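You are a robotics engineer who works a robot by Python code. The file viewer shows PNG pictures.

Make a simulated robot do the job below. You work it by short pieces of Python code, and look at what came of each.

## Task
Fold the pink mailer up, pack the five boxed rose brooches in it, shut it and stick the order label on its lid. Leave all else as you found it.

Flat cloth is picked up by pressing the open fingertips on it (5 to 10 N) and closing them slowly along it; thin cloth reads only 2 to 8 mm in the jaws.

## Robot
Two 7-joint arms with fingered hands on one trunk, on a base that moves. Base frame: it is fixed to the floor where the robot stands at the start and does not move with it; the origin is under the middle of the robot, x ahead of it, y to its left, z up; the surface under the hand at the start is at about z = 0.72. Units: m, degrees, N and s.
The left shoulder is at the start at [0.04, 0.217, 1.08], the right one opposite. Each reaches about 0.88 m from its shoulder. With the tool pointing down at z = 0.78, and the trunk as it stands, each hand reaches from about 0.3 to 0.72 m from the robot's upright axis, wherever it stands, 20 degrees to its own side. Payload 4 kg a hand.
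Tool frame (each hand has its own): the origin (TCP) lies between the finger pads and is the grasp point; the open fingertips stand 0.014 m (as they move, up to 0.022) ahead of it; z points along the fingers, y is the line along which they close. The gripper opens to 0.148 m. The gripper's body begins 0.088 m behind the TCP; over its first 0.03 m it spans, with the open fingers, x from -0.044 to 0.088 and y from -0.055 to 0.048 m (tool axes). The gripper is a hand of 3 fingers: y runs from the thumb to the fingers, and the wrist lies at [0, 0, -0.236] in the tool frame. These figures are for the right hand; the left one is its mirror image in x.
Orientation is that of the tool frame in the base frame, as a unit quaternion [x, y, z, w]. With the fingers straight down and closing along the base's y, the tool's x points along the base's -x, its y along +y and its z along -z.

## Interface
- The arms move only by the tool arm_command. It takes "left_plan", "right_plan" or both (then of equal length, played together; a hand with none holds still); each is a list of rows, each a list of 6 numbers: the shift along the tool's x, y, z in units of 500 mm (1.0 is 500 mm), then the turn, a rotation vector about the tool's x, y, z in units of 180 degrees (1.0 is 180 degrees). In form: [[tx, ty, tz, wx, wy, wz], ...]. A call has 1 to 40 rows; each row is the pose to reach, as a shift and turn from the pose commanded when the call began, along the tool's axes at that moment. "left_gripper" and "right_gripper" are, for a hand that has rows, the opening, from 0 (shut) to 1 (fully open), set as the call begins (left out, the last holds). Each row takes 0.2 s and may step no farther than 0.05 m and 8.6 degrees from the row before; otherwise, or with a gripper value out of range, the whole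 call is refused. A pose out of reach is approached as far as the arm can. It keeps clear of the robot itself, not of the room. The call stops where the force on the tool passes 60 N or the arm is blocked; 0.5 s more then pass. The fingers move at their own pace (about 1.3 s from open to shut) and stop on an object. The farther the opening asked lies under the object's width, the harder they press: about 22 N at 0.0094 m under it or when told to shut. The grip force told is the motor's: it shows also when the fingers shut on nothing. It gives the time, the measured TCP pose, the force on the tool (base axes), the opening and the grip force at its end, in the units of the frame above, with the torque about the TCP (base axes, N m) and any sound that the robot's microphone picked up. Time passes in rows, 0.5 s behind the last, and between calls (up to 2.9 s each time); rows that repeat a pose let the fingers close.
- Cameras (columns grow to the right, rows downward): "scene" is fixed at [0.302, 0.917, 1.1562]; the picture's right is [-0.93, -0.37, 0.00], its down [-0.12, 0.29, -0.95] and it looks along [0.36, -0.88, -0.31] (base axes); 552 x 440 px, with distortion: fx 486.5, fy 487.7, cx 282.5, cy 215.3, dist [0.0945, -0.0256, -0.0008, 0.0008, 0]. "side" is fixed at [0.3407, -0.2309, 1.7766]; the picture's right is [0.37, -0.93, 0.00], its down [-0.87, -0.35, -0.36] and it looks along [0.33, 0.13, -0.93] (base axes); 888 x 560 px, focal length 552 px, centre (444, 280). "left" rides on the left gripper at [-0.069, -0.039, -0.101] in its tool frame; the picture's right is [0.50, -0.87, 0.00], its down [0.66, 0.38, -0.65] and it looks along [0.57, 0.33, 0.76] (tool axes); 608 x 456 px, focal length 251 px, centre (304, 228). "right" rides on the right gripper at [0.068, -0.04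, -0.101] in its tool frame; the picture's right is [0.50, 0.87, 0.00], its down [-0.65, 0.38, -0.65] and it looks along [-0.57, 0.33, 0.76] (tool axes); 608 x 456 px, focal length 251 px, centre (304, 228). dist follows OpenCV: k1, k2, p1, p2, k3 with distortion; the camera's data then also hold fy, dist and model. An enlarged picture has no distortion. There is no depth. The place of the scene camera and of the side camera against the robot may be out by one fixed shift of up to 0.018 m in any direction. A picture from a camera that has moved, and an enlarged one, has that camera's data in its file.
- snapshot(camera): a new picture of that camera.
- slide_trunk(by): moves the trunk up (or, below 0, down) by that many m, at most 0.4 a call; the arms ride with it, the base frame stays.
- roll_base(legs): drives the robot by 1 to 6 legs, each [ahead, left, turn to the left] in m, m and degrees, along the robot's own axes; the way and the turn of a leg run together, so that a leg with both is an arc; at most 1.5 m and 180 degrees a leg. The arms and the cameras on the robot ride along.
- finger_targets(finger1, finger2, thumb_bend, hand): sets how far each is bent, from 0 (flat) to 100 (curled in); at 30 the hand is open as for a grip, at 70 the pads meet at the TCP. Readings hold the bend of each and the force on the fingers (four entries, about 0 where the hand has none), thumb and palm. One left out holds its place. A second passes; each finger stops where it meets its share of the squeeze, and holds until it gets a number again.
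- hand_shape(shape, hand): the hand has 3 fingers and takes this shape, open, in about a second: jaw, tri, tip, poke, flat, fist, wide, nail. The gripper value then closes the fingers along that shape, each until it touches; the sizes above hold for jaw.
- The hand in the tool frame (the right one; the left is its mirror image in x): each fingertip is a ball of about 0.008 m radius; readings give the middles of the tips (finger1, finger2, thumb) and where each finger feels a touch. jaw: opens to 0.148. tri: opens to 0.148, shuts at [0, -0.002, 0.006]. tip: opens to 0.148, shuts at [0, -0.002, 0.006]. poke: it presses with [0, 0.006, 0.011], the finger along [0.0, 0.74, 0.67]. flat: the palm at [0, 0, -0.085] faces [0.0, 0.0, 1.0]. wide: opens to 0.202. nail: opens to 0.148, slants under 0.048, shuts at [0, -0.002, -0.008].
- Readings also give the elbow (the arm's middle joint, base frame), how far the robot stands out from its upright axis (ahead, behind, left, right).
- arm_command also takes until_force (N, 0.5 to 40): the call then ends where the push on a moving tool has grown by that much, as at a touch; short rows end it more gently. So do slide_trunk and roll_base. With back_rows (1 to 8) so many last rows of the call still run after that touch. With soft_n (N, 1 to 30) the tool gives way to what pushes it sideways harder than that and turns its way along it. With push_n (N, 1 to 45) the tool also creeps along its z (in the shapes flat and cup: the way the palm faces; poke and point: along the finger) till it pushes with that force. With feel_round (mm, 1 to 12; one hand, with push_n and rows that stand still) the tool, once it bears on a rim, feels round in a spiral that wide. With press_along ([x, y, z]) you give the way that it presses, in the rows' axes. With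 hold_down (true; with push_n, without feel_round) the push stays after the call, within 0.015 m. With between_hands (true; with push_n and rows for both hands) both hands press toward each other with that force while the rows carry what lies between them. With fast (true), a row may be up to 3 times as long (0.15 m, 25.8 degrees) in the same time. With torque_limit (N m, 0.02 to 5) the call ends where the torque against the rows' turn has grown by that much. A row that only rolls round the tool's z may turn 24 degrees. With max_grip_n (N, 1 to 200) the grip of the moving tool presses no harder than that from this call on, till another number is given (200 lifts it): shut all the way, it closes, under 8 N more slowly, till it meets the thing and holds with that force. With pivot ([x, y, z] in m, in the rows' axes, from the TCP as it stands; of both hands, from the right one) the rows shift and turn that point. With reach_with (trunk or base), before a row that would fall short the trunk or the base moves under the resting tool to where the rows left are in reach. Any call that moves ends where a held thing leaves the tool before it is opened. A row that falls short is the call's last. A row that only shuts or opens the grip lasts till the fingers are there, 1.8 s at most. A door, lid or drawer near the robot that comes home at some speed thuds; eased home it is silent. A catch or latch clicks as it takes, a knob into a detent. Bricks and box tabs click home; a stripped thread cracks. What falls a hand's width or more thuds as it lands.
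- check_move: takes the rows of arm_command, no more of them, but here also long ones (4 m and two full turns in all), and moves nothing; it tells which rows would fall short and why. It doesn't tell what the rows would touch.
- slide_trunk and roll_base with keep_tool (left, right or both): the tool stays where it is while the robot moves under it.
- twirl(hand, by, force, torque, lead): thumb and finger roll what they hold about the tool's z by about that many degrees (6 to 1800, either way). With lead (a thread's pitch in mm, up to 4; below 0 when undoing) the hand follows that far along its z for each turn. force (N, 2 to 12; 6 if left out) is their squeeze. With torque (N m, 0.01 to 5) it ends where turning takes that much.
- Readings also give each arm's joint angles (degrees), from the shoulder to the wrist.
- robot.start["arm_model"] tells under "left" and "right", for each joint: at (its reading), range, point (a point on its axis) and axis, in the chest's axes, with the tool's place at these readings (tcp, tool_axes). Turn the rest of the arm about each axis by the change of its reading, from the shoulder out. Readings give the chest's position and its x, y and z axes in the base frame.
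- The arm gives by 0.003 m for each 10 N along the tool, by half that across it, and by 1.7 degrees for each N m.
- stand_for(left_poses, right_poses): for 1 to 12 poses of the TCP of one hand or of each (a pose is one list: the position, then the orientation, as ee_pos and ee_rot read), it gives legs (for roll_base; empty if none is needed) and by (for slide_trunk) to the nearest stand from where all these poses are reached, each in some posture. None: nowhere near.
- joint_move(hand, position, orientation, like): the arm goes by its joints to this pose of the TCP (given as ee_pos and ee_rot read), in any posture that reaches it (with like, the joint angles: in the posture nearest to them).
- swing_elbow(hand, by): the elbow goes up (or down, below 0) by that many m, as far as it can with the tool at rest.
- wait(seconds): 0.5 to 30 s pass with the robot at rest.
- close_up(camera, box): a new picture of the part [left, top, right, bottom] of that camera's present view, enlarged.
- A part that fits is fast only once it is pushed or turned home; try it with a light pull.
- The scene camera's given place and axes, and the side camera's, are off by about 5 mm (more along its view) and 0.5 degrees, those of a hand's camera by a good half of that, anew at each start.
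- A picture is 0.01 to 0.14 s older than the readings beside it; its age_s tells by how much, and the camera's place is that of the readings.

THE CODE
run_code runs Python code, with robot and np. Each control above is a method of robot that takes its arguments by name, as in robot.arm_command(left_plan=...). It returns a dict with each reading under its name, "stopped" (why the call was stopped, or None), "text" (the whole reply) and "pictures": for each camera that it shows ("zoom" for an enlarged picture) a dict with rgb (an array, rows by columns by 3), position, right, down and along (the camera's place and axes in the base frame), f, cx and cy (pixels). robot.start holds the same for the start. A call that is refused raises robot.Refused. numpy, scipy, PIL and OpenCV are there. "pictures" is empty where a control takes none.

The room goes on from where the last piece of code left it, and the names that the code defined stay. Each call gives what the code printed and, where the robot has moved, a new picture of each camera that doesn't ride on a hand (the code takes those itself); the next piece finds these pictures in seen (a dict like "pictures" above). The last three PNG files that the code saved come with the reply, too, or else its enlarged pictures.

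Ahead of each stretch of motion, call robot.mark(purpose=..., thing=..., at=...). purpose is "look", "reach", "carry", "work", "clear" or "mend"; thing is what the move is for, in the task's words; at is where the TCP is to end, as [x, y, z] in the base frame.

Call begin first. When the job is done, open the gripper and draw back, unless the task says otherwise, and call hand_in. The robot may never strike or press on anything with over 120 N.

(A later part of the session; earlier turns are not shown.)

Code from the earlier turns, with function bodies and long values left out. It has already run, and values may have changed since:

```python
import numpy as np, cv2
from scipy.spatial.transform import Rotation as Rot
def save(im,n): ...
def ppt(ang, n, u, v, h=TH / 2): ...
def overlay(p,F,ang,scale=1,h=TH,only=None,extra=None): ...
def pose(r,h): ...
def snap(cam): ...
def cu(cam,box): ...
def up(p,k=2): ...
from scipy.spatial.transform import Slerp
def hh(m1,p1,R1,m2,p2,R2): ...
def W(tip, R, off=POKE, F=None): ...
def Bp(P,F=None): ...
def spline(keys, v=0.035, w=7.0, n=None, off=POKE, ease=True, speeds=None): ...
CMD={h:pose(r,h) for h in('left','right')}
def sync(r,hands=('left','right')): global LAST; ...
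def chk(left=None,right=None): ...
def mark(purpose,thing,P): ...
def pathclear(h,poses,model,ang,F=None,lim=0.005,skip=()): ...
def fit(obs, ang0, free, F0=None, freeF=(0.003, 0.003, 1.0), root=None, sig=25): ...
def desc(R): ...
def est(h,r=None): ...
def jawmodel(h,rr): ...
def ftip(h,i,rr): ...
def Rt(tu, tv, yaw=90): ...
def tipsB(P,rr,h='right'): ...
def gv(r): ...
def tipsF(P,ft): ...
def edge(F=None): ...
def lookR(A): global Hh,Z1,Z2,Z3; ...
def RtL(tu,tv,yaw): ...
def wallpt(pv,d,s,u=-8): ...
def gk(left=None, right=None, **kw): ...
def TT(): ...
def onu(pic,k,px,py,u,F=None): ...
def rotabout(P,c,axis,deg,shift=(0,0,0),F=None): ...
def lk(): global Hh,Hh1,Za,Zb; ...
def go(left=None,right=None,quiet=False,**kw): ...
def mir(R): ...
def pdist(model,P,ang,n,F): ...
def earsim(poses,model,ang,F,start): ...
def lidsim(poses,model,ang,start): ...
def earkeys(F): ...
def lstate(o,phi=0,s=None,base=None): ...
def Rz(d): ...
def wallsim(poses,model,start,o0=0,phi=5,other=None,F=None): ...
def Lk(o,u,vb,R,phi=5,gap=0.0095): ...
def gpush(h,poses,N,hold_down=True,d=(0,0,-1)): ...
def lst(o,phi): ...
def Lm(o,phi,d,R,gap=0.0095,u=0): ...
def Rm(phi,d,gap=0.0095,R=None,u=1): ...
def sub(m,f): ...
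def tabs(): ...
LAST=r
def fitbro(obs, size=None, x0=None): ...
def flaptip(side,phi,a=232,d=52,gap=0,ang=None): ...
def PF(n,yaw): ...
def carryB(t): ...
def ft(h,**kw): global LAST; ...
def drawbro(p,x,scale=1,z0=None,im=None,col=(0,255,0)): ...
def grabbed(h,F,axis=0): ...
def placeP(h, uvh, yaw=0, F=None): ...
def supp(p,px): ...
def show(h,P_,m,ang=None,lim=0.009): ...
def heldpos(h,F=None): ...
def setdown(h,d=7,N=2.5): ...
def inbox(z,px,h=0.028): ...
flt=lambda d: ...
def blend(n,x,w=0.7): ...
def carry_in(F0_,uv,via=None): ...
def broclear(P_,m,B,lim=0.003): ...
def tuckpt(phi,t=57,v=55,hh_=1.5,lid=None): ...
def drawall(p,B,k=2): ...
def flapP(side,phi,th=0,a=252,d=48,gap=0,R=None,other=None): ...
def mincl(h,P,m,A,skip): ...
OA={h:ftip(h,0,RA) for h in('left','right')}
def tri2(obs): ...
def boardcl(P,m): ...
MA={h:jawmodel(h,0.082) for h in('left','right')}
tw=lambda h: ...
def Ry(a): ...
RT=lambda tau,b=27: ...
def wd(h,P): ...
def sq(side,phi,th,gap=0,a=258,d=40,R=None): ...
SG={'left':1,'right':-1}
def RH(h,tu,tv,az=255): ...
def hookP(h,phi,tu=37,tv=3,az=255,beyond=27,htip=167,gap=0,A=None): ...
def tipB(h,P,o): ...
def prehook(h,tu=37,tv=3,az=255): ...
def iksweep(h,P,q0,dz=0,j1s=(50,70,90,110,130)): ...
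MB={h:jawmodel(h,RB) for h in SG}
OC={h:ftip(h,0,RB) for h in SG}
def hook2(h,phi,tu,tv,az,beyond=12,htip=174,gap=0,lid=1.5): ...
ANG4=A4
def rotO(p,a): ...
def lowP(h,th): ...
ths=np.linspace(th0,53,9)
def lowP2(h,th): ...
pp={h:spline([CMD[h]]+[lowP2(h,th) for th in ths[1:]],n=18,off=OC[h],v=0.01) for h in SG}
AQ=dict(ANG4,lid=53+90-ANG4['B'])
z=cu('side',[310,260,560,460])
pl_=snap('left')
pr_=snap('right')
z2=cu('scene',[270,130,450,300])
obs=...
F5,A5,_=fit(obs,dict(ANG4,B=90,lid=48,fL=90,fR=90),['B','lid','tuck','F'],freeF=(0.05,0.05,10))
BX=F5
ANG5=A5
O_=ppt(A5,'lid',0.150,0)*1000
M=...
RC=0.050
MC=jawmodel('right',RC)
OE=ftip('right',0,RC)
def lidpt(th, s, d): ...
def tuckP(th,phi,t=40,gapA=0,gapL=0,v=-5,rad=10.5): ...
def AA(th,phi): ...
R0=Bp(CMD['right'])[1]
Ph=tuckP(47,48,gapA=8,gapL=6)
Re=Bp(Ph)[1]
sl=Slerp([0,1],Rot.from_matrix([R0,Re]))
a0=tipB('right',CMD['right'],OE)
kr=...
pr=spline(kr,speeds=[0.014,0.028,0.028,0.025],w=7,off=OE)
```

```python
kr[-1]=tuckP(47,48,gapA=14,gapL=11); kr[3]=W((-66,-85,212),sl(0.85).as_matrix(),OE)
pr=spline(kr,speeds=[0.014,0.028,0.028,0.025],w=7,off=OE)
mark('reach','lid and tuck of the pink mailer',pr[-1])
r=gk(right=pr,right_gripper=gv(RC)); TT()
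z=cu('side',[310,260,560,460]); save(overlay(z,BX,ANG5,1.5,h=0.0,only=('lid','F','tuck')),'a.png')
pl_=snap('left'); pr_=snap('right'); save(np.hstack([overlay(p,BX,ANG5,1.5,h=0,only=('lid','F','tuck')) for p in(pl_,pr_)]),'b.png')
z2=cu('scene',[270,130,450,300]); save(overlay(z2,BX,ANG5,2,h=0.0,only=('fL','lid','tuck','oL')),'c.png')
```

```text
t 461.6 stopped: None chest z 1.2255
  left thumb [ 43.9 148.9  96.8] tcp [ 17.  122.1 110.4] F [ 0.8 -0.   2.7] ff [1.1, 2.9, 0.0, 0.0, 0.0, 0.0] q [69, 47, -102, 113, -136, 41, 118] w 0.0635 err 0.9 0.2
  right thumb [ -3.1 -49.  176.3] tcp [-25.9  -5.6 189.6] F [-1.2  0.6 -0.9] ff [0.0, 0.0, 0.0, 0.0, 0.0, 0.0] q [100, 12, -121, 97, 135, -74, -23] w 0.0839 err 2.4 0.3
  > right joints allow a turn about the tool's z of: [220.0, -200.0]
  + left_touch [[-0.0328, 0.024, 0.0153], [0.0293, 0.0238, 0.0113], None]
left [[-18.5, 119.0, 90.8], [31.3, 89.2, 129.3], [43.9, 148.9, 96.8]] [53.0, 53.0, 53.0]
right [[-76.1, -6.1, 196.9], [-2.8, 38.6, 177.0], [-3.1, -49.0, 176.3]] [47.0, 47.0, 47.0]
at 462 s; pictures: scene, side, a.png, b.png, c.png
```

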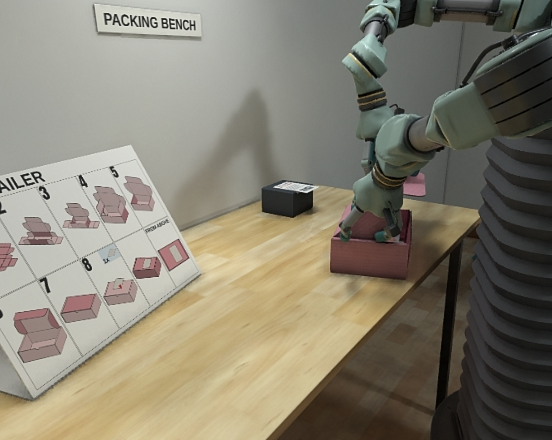

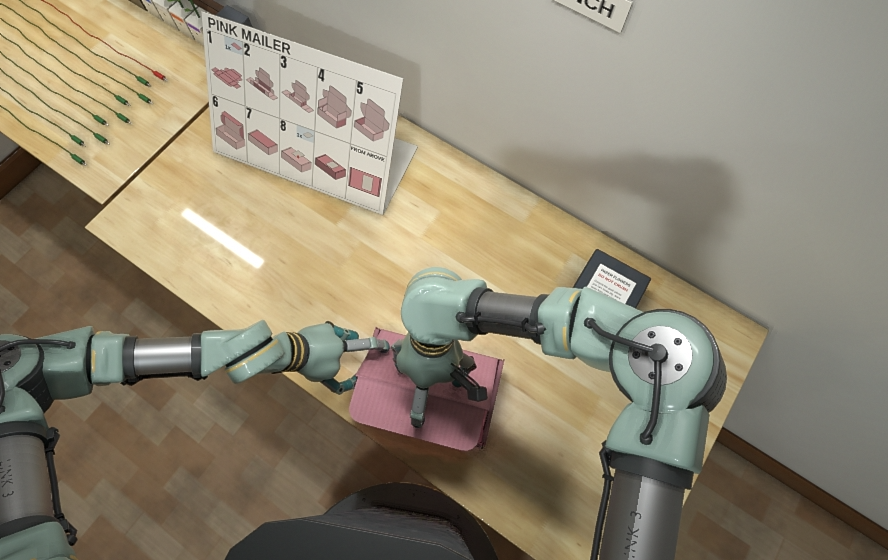

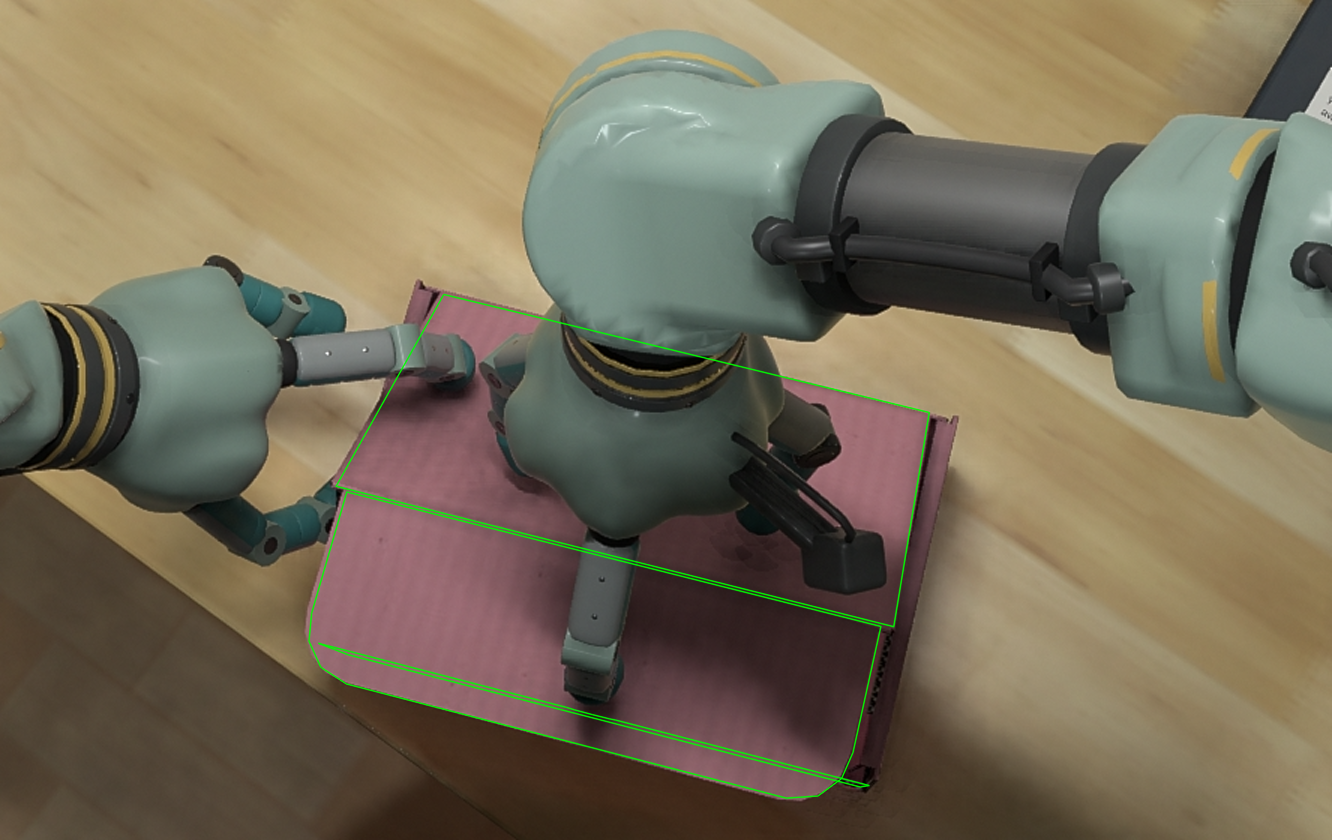

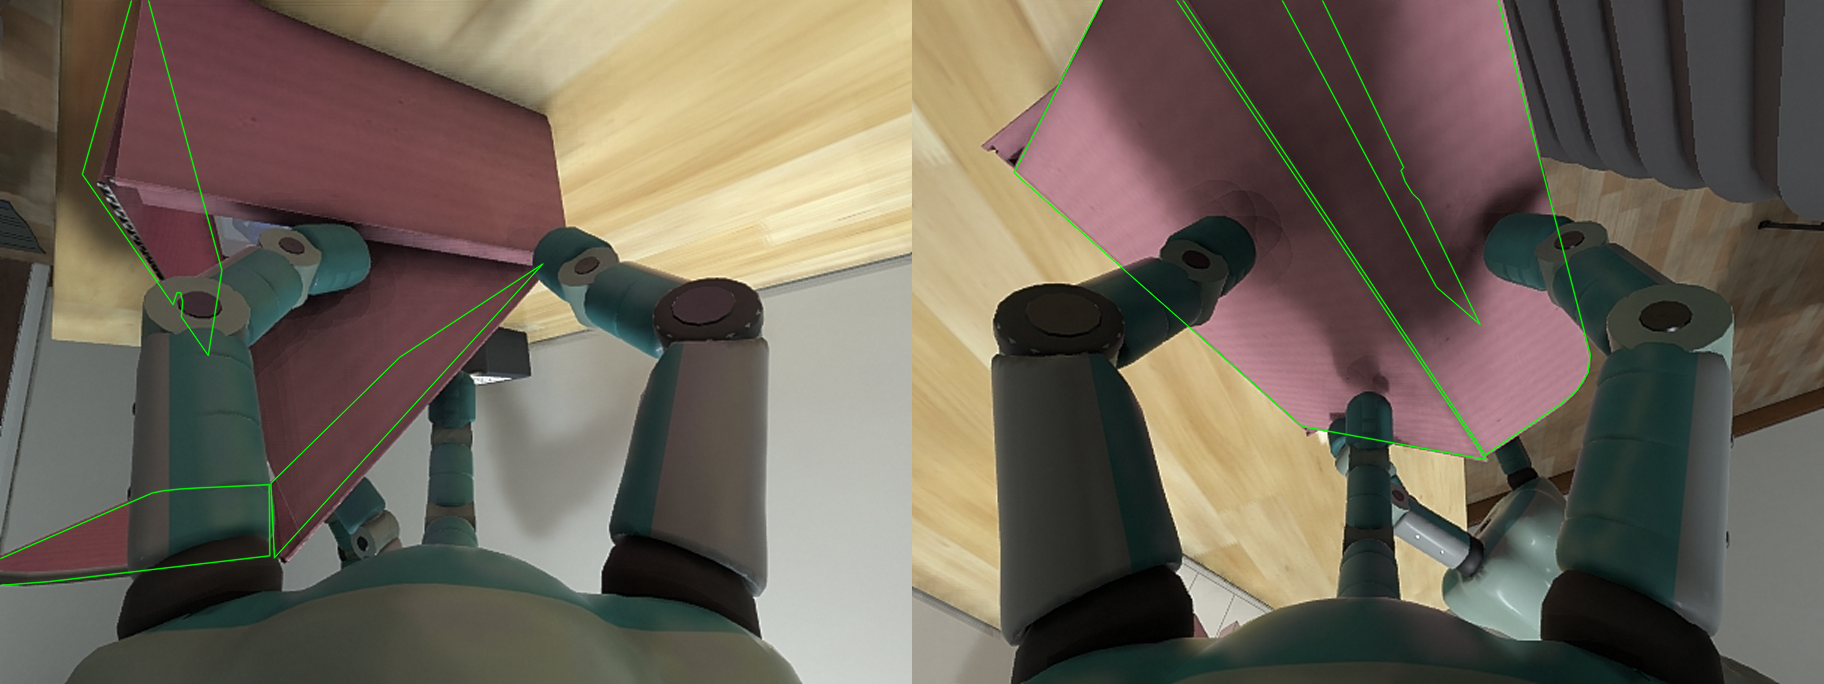

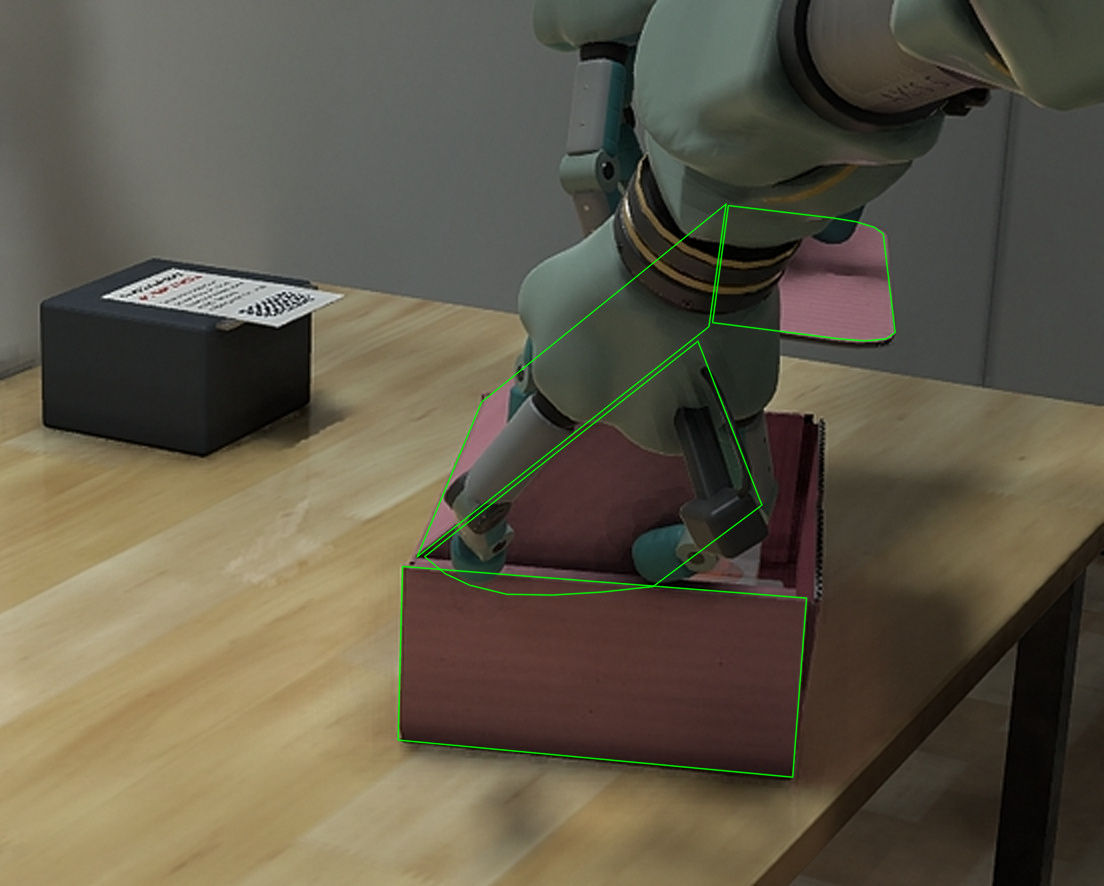

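```python
sync(LAST,('right',))
pr=spline([CMD['right'],tuckP(47,48,gapA=3),tuckP(52,48,gapA=2),tuckP(57,48,gapA=1)],v=0.007,off=OE)
mark('work','lid of the pink mailer',pr[-1])
r=gk(right=pr); TT()
sync(LAST,('left',)); CMD['left']=est('left')
RK=Rt(11,-12,255); R0=Bp(CMD['left'])[1]; sl=Slerp([0,1],Rot.from_matrix([R0,RK])); a0=tipB('left',CMD['left'],OA['left']); print(a0)
kl=[CMD['left'],W(a0+[8,28,16],sl(0.1).as_matrix(),OA['left']),W((40,160,105),sl(0.55).as_matrix(),OA['left']),W((108,110,70),sl(0.9).as_matrix(),OA['left']),W((108,35,46),RK,OA['left']),W((92,0,42),RK,OA['left'])]
pl=spline(kl,speeds=[0.013,0.034,0.034,0.03,0.02],w=7,off=OA['left'])
print(len(pl),pathclear('left',pl[2:],MA['left'],AA(57,48),lim=0.015),min(hh(MC,*Bp(CMD['right']),MA['left'],*Bp(P))[0] for P in pl),tipsB(pl[-1],0.082,'left'),wd('left',pl[-1])); print(chk(left=pl)[:100])
z2=cu('scene',[270,130,450,300]); save(overlay(z2,BX,AA(57,48),2,h=0.0,only=('fL','lid','tuck','oL')),'c.png')
```

```text
t 463.9 stopped: None chest z 1.2254
  left thumb [ 43.9 151.3  95.1] tcp [ 17.1 124.5 108.7] F [-0.   0.6 -0.1] ff [0.5, 0.0, 0.0, 0.0, 0.1, 0.0] q [69, 47, -103, 113, -136, 41, 118] w 0.0634 err 2.6 0.2
  right thumb [-18.6 -49.2 145.1] tcp [-42.8  -5.7 155.1] F [1.  0.4 3.1] ff [0.0, 3.0, 0.0, 0.0, 0.1, 0.0] q [99, 10, -125, 106, 116, -64, -10] w 0.0837 err 1.5 0.3
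  > right joints allow a turn about the tool's z of: [200.0, -180.0]
  + left_touch [[-0.0306, 0.0251, 0.0148], None, None]
  + right_touch [None, [-0.0424, 0.0289, 0.0152], None]
left [[-18.3, 119.9, 90.3], [31.6, 91.3, 126.4], [43.9, 151.3, 95.1]] [53.0, 53.0, 53.0]
right [[-93.5, -5.9, 155.1], [-17.1, 37.0, 146.2], [-18.6, -49.2, 145.1]] [47.0, 47.0, 47.0]
[-57.54308961 121.38169108  74.32139139]
15 {'oL:f1tip': (13.6, 5), 'B:f1dist': (7.2, 12), 'B:f1tip': (6.7, 12), 'B:f1mid': (9.8, 12), 'lid:f1mid': (12.0, 12)} 37 [[92, 0, 42], [226, -33, 76], [193, 100, 40]] 0.599
every row is in reach
left fingertips at the last pose, as now bent (base frame): [[0.638, -0.125, 0
at 464 s; pictures: scene, side, c.png
```

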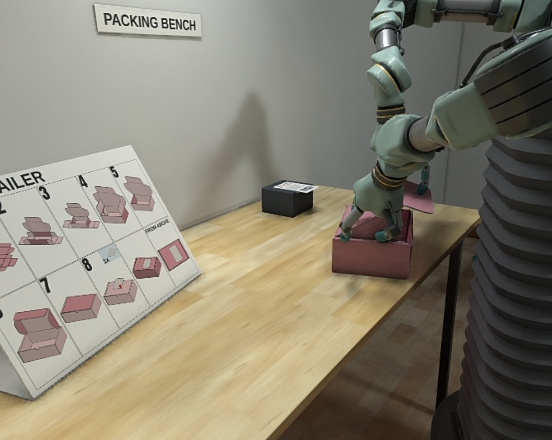

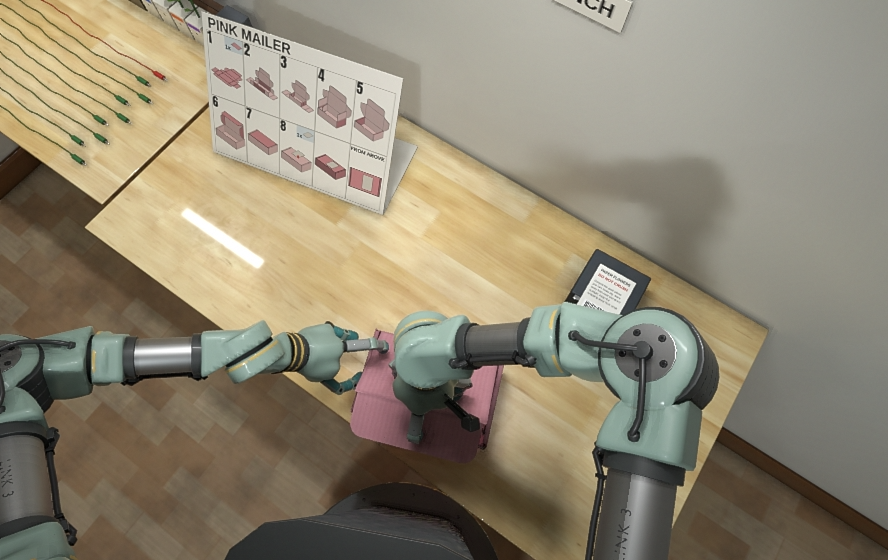

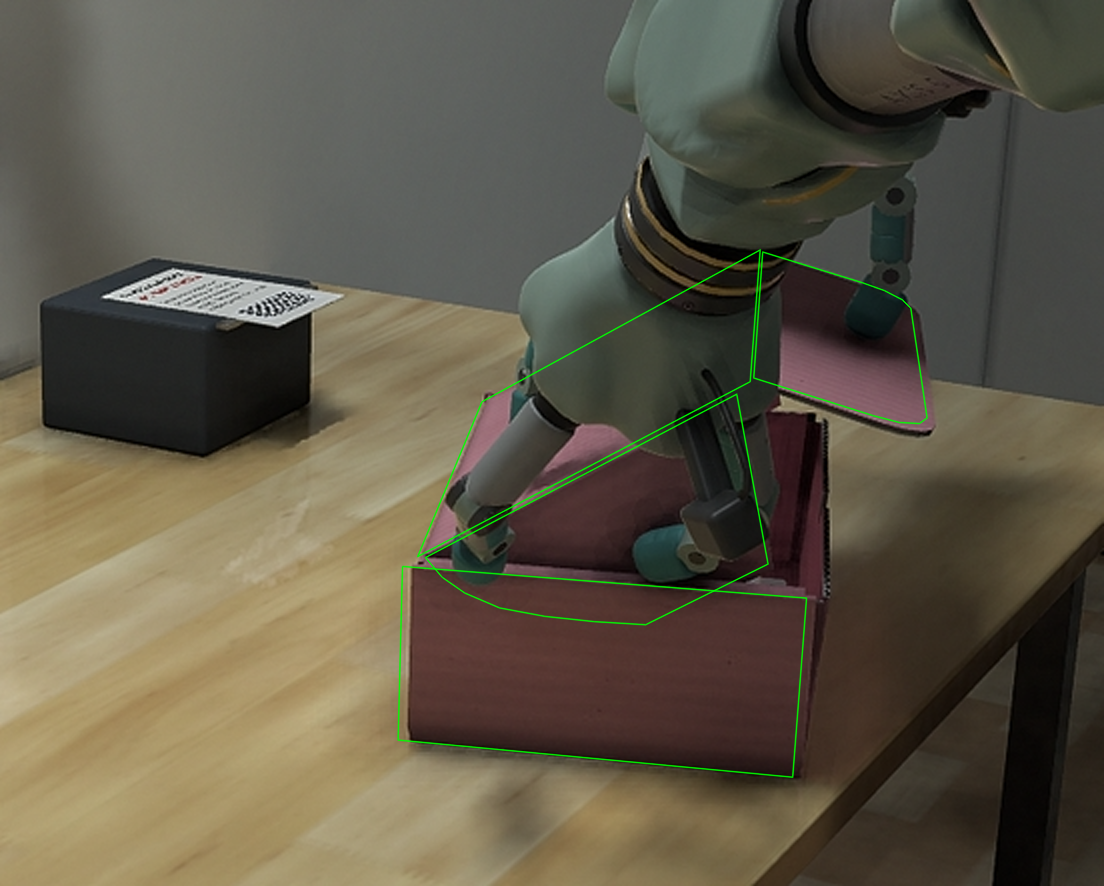

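```python
a0=tipB('left',CMD['left'],OC['left'])
P1=W(a0+[42,48,18],sl(0.35).as_matrix(),OC['left'])
pl1=spline([CMD['left'],W(a0+[6,22,9],sl(0.08).as_matrix(),OC['left']),P1],speeds=[0.012,0.025],w=6,off=OC['left'],ease=False)
kl=[P1,W((45,160,100),sl(0.65).as_matrix(),OA['left']),W((106,110,68),sl(0.92).as_matrix(),OA['left']),W((104,35,46),RK,OA['left']),W((85,0,42),RK,OA['left'])]
pl2=spline(kl,speeds=[0.034,0.034,0.03,0.018],w=7,off=OA['left'])
c1=pathclear('left',pl1[1:],MB['left'],AA(57,48),lim=0.008); c2=pathclear('left',pl2[:-1],MA['left'],AA(57,48),lim=0.008); print(len(pl1),len(pl2),c1,c2)
t=chk(left=pl1+pl2); print(t[:60])
if t.startswith('every'):
    mark('reach','back wall of the pink mailer',pl2[-1])
    r=gk(left=pl1); r=gk(left=pl2,left_gripper=1.0); TT()
    z2=cu('scene',[270,130,450,300]); save(overlay(z2,BX,AA(57,48),2,h=0.0,only=('fL','lid','tuck','oL','F')),'c.png')
    pl_=snap('left'); pr_=snap('right'); save(np.hstack([overlay(p,BX,AA(57,48),1.5,h=0,only=('lid','F','tuck','B')) for p in(pl_,pr_)]),'b.png')
```

```text
4 12 {} {'B:f1dist': (4.0, 10), 'B:f1tip': (3.5, 10), 'B:f1mid': (6.5, 10)}
every row is in reach
left fingertips at the last pose, as n
t 465.8 stopped: None chest z 1.2252
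  left thumb [ 82.8 202.  110.4] tcp [ 60.8 171.1 124.1] F [ 0.7  0.1 -0.4] ff [0.0, 0.1, 0.0, 0.0, 0.1, 0.0] q [77, 46, -105, 105, -121, 46, 110] w 0.0638 err 4.3 0.4
  right thumb [-18.3 -49.5 144.6] tcp [-42.3  -5.9 154.6] F [-0.2 -0.3  2.4] ff [0.0, 1.8, 0.0, 0.0, 0.0, 0.1] q [99, 10, -125, 106, 116, -64, -10] w 0.0837 err 2.2 0.3
  > left joints allow a turn about the tool's z of: [320.0, -110.0]
  + right_touch [None, [-0.0418, 0.0309, 0.0164], None]
t 469.4 stopped: None chest z 1.226
  left thumb [184.8  96.   40.9] tcp [161.3  19.7  59.1] F [ 0.6  0.5 -0.3] ff [0.0, 0.0, 0.0, 0.1, 0.0, 0.0] q [75, 8, -108, 61, -111, 58, 112] w 0.147 err 4.0 0.4
  right thumb [-20.5 -49.8 145.9] tcp [-44.7  -6.3 156. ] F [ 0.8 -0.4  1.8] ff [0.0, 2.1, 0.1, 0.0, 0.0, 0.0] q [99, 10, -125, 106, 116, -64, -10] w 0.0836 err 1.9 0.4
  > left joints allow a turn about the tool's z of: [280.0, -80.0]
  + right_touch [None, [-0.0416, 0.0297, 0.0152], None]
left [[83.5, -4.6, 43.4], [217.6, -36.8, 76.7], [184.8, 96.0, 40.9]] [30.0, 30.0, 30.0]
right [[-95.3, -6.4, 156.2], [-20.5, 36.9, 147.8], [-20.5, -49.8, 145.9]] [47.0, 47.0, 47.0]
at 469 s; pictures: scene, side, c.png, b.png
```

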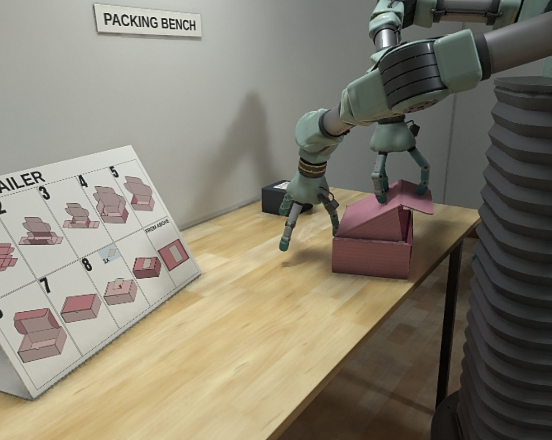

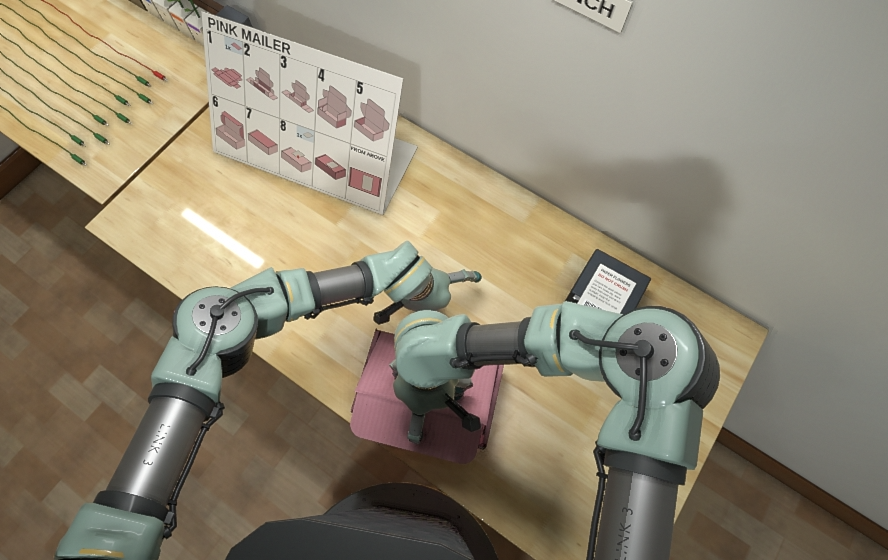

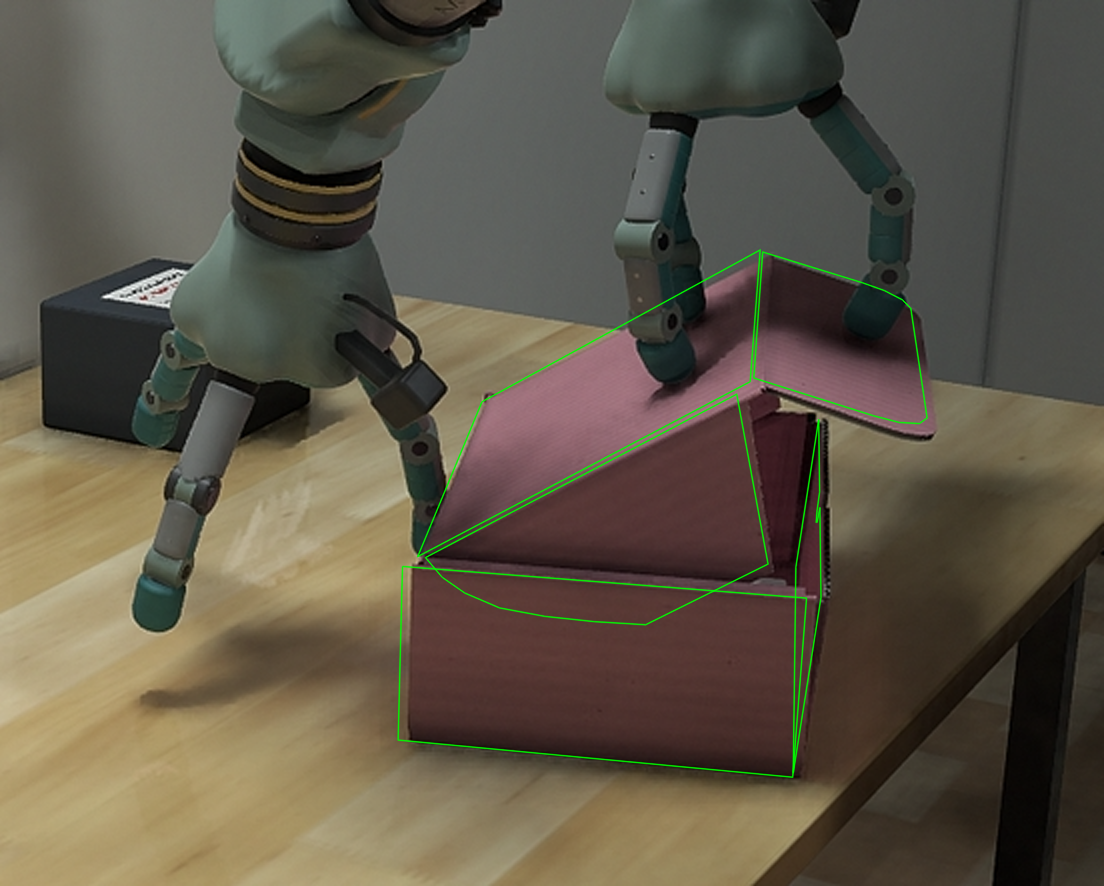

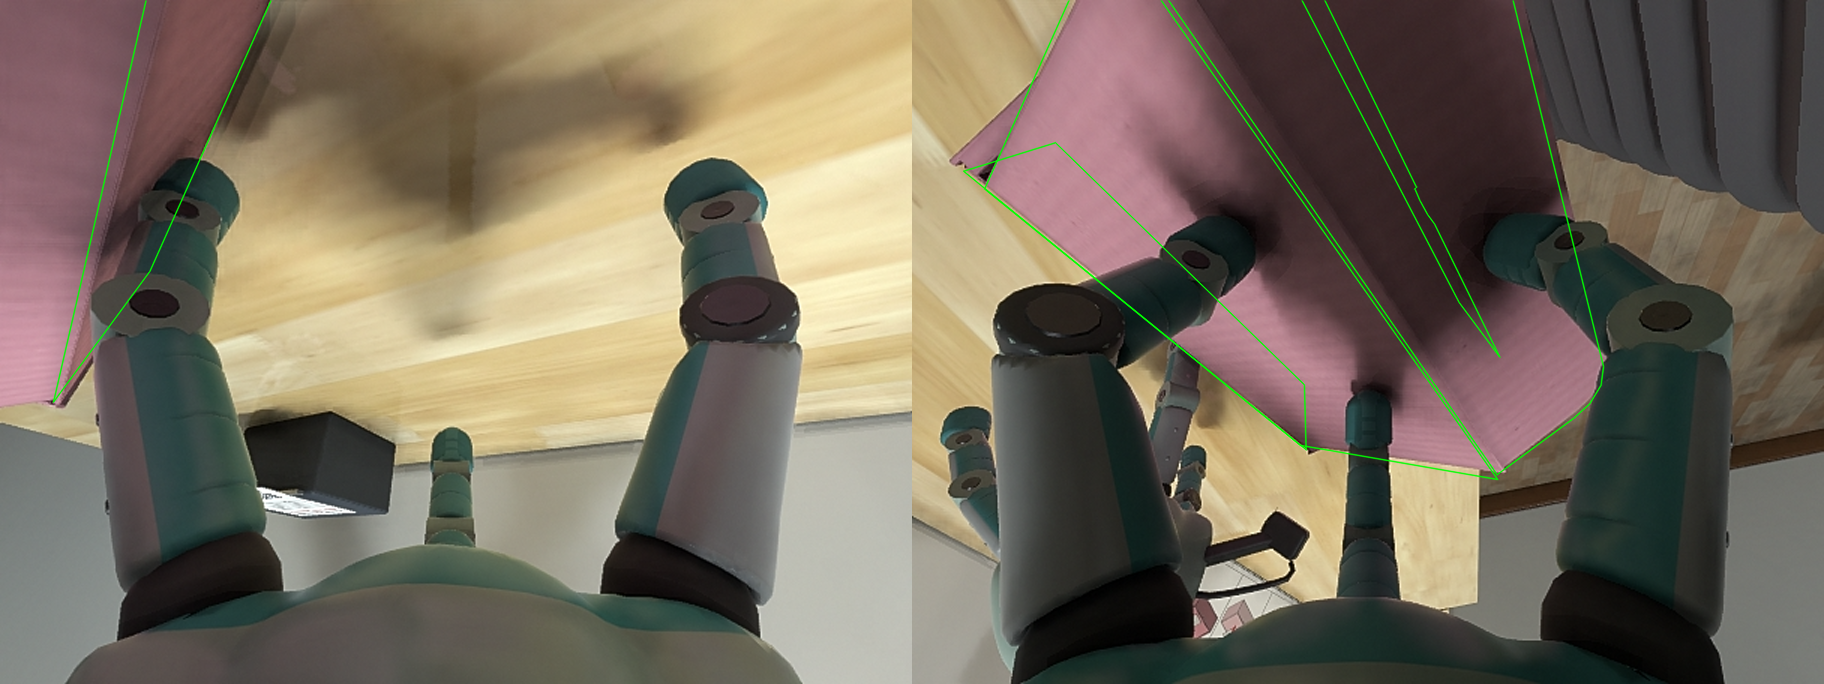

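```python
sync(LAST,('right',))
def sh(P,du): return (P[0]+BX.d(np.array([du/1000,0,0])),P[1])
pr=spline([CMD['right'],sh(tuckP(57,60),-1),sh(tuckP(57,75),1),sh(tuckP(57,90),3),sh(tuckP(57,106),5)],v=0.0065,w=4,off=OE); print(len(pr))
mark('work','tuck of the pink mailer',pr[-1])
r=gk(right=pr); TT()
z2=cu('scene',[320,160,450,290]); save(overlay(z2,BX,AA(57,106),2,h=0.0,only=('lid','tuck','oL','F')),'c.png')
pr_=snap('right'); save(overlay(pr_,BX,AA(57,106),2,h=0,only=('lid','F','tuck')),'b.png')
```

```text
10
t 472.0 stopped: None chest z 1.2256
  left thumb [184.5  98.9  39.6] tcp [161.4  22.4  57.9] F [2.9 0.  0.4] ff [3.1, 0.0, 0.0, 0.0, 0.1, 0.0] q [75, 7, -108, 60, -110, 58, 112] w 0.1473 err 1.4 0.7
  right thumb [  3.9 -50.1 134.7] tcp [-22.4  -6.7 136.5] F [-5.8  0.7  2.6] ff [5.9, 0.1, 0.1, 0.0, 0.0, 0.0] q [99, 6, -129, 114, 89, -66, 16] w 0.0848 err 2.5 0.8
  > right joints allow a turn about the tool's z of: [150.0, -190.0]
  + left_touch [[-0.0757, 0.0412, -0.0162], None, None]
  + right_touch [[0.0415, 0.0241, 0.009], None, None]
left [[87.2, -1.2, 41.6], [218.2, -33.8, 75.2], [184.5, 98.9, 39.6]] [31.0, 30.0, 30.0]
right [[-72.2, -5.4, 121.0], [2.9, 36.6, 135.3], [3.9, -50.1, 134.7]] [46.0, 47.0, 47.0]
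at 473 s; pictures: scene, side, c.png, b.png
```

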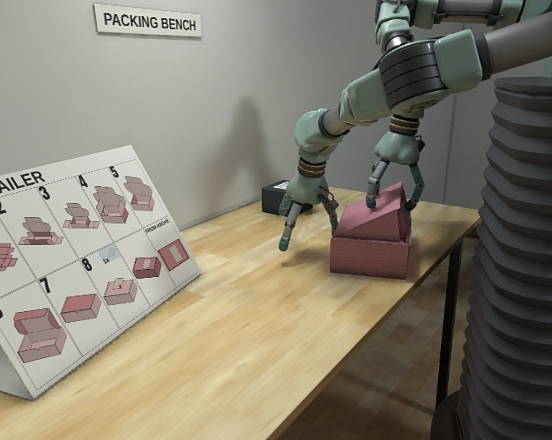

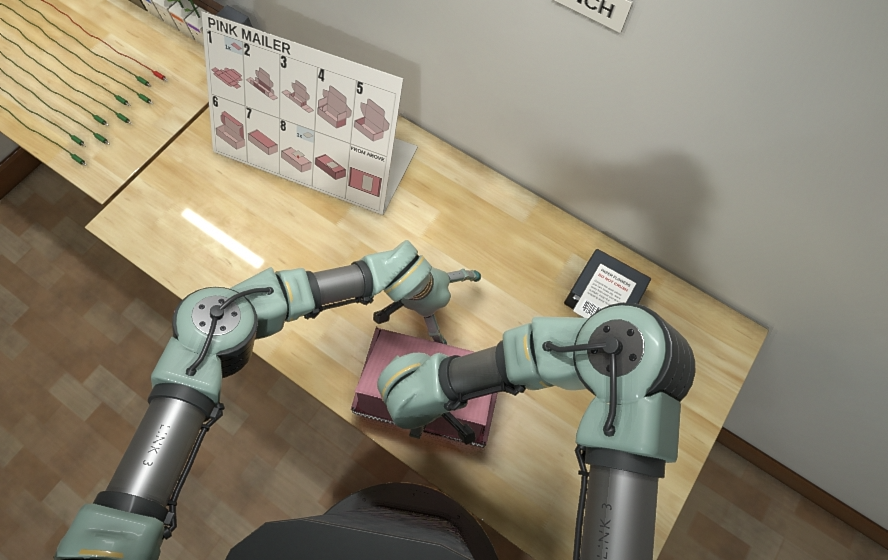

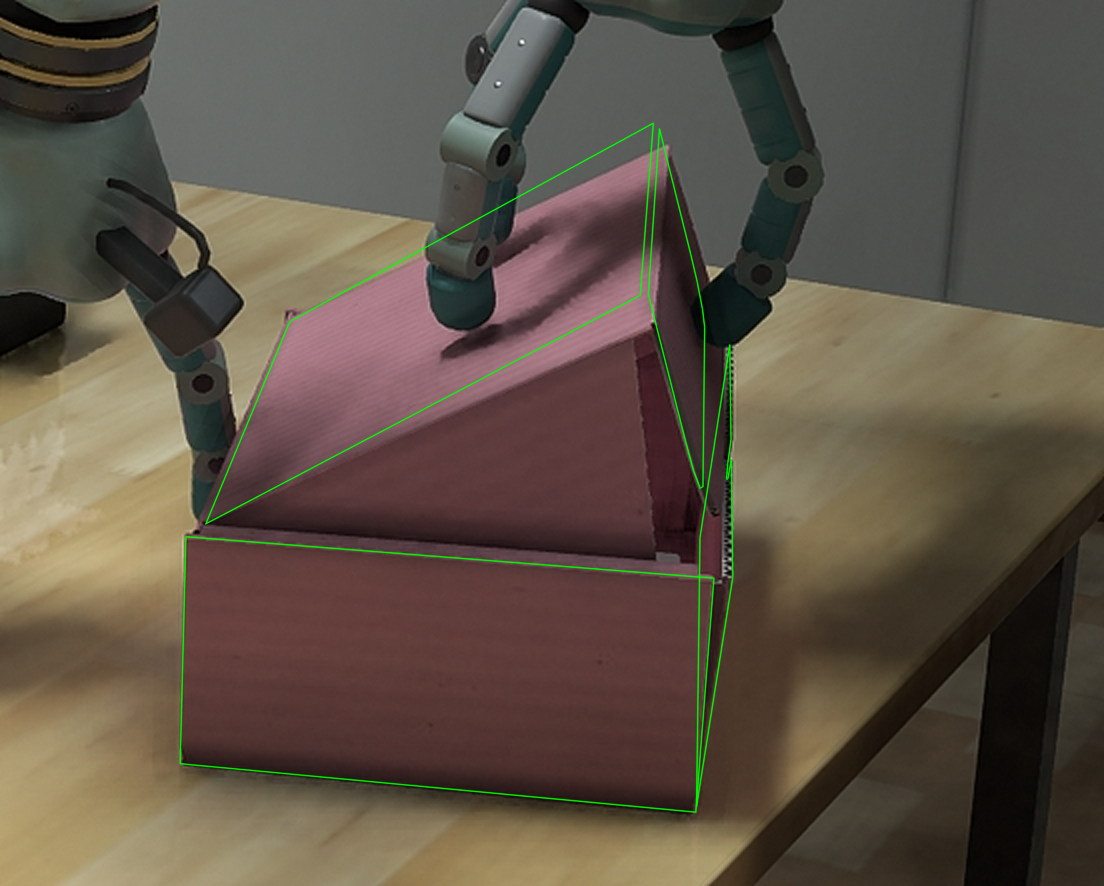

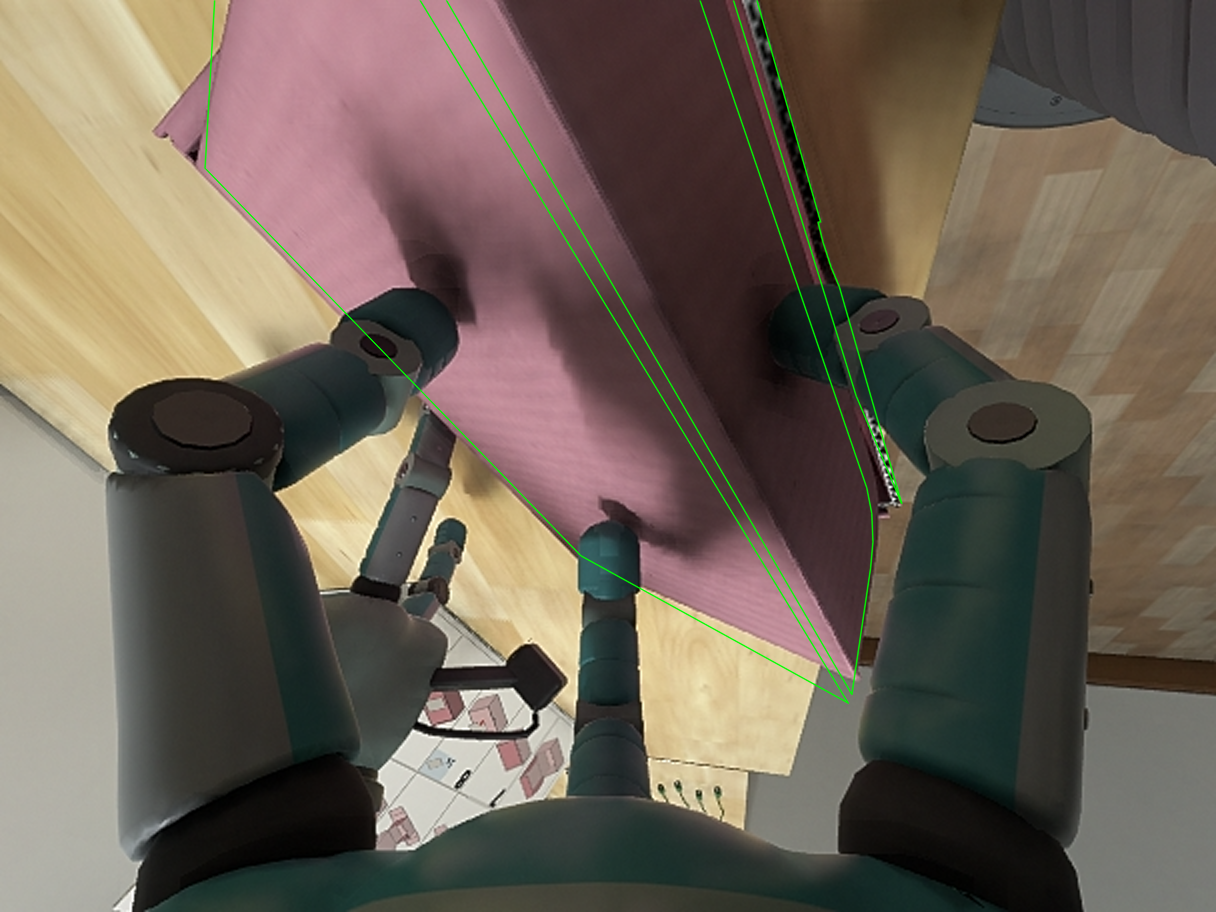

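```python
sync(LAST,('right',)); CMD['right']=est('right')
def rotP(P,a,du=0,turn=None):
    a0=tipB('right',P,OE); return W(rotO(a0,a)+[du,0,0],Ry(a if turn is None else turn)@Bp(P)[1],OE)
P0=CMD['right']
pr=spline([P0,rotP(P0,2,2,0),rotP(P0,6,2,2),rotP(P0,10.5,0,4)],v=0.005,off=OE); print(len(pr),tipsB(pr[-1],RC))
mark('work','tuck of the pink mailer',pr[-1])
r=gk(right=pr,until_force=6); TT()
z2=cu('scene',[320,160,450,290]); save(overlay(z2,BX,AA(70,103),2,h=0.0,only=('lid','tuck','oL','F')),'c.png')
pr_=snap('right'); save(up(pr_,2),'b.png')
```

```text
8 [[-76, -7, 94], [-3, 37, 112], [-3, -50, 113]]
t 474.8 stopped: None chest z 1.2259
  left thumb [185.9  98.5  40.2] tcp [162.7  22.1  58.4] F [ 6.2  1.3 -0.2] ff [5.7, 0.0, 0.0, 0.0, 0.1, 0.0] q [75, 7, -108, 60, -110, 58, 112] w 0.1472 err 1.6 0.5
  right thumb [ -1.7 -48.6 113.3] tcp [-27.8  -5.2 113.2] F [-4.3 -2.1  4.6] ff [4.3, 6.2, 0.1, 0.1, 0.0, 0.0] q [93, 6, -128, 116, 80, -74, 26] w 0.0847 err 2.0 0.9
  > right joints allow a turn about the tool's z of: [150.0, -200.0]
  + left_touch [[-0.0759, 0.0412, -0.017], None, None]
  + right_touch [[0.0396, 0.022, 0.0082], [-0.0431, 0.0294, 0.0141], None]
left [[85.6, -2.0, 42.4], [219.3, -34.1, 76.0], [185.9, 98.5, 40.2]] [30.0, 30.0, 30.0]
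right [[-75.8, -7.0, 94.1], [-1.6, 37.8, 115.2], [-1.7, -48.6, 113.3]] [46.0, 47.0, 47.0]
at 475 s; pictures: scene, side, c.png, b.png
```

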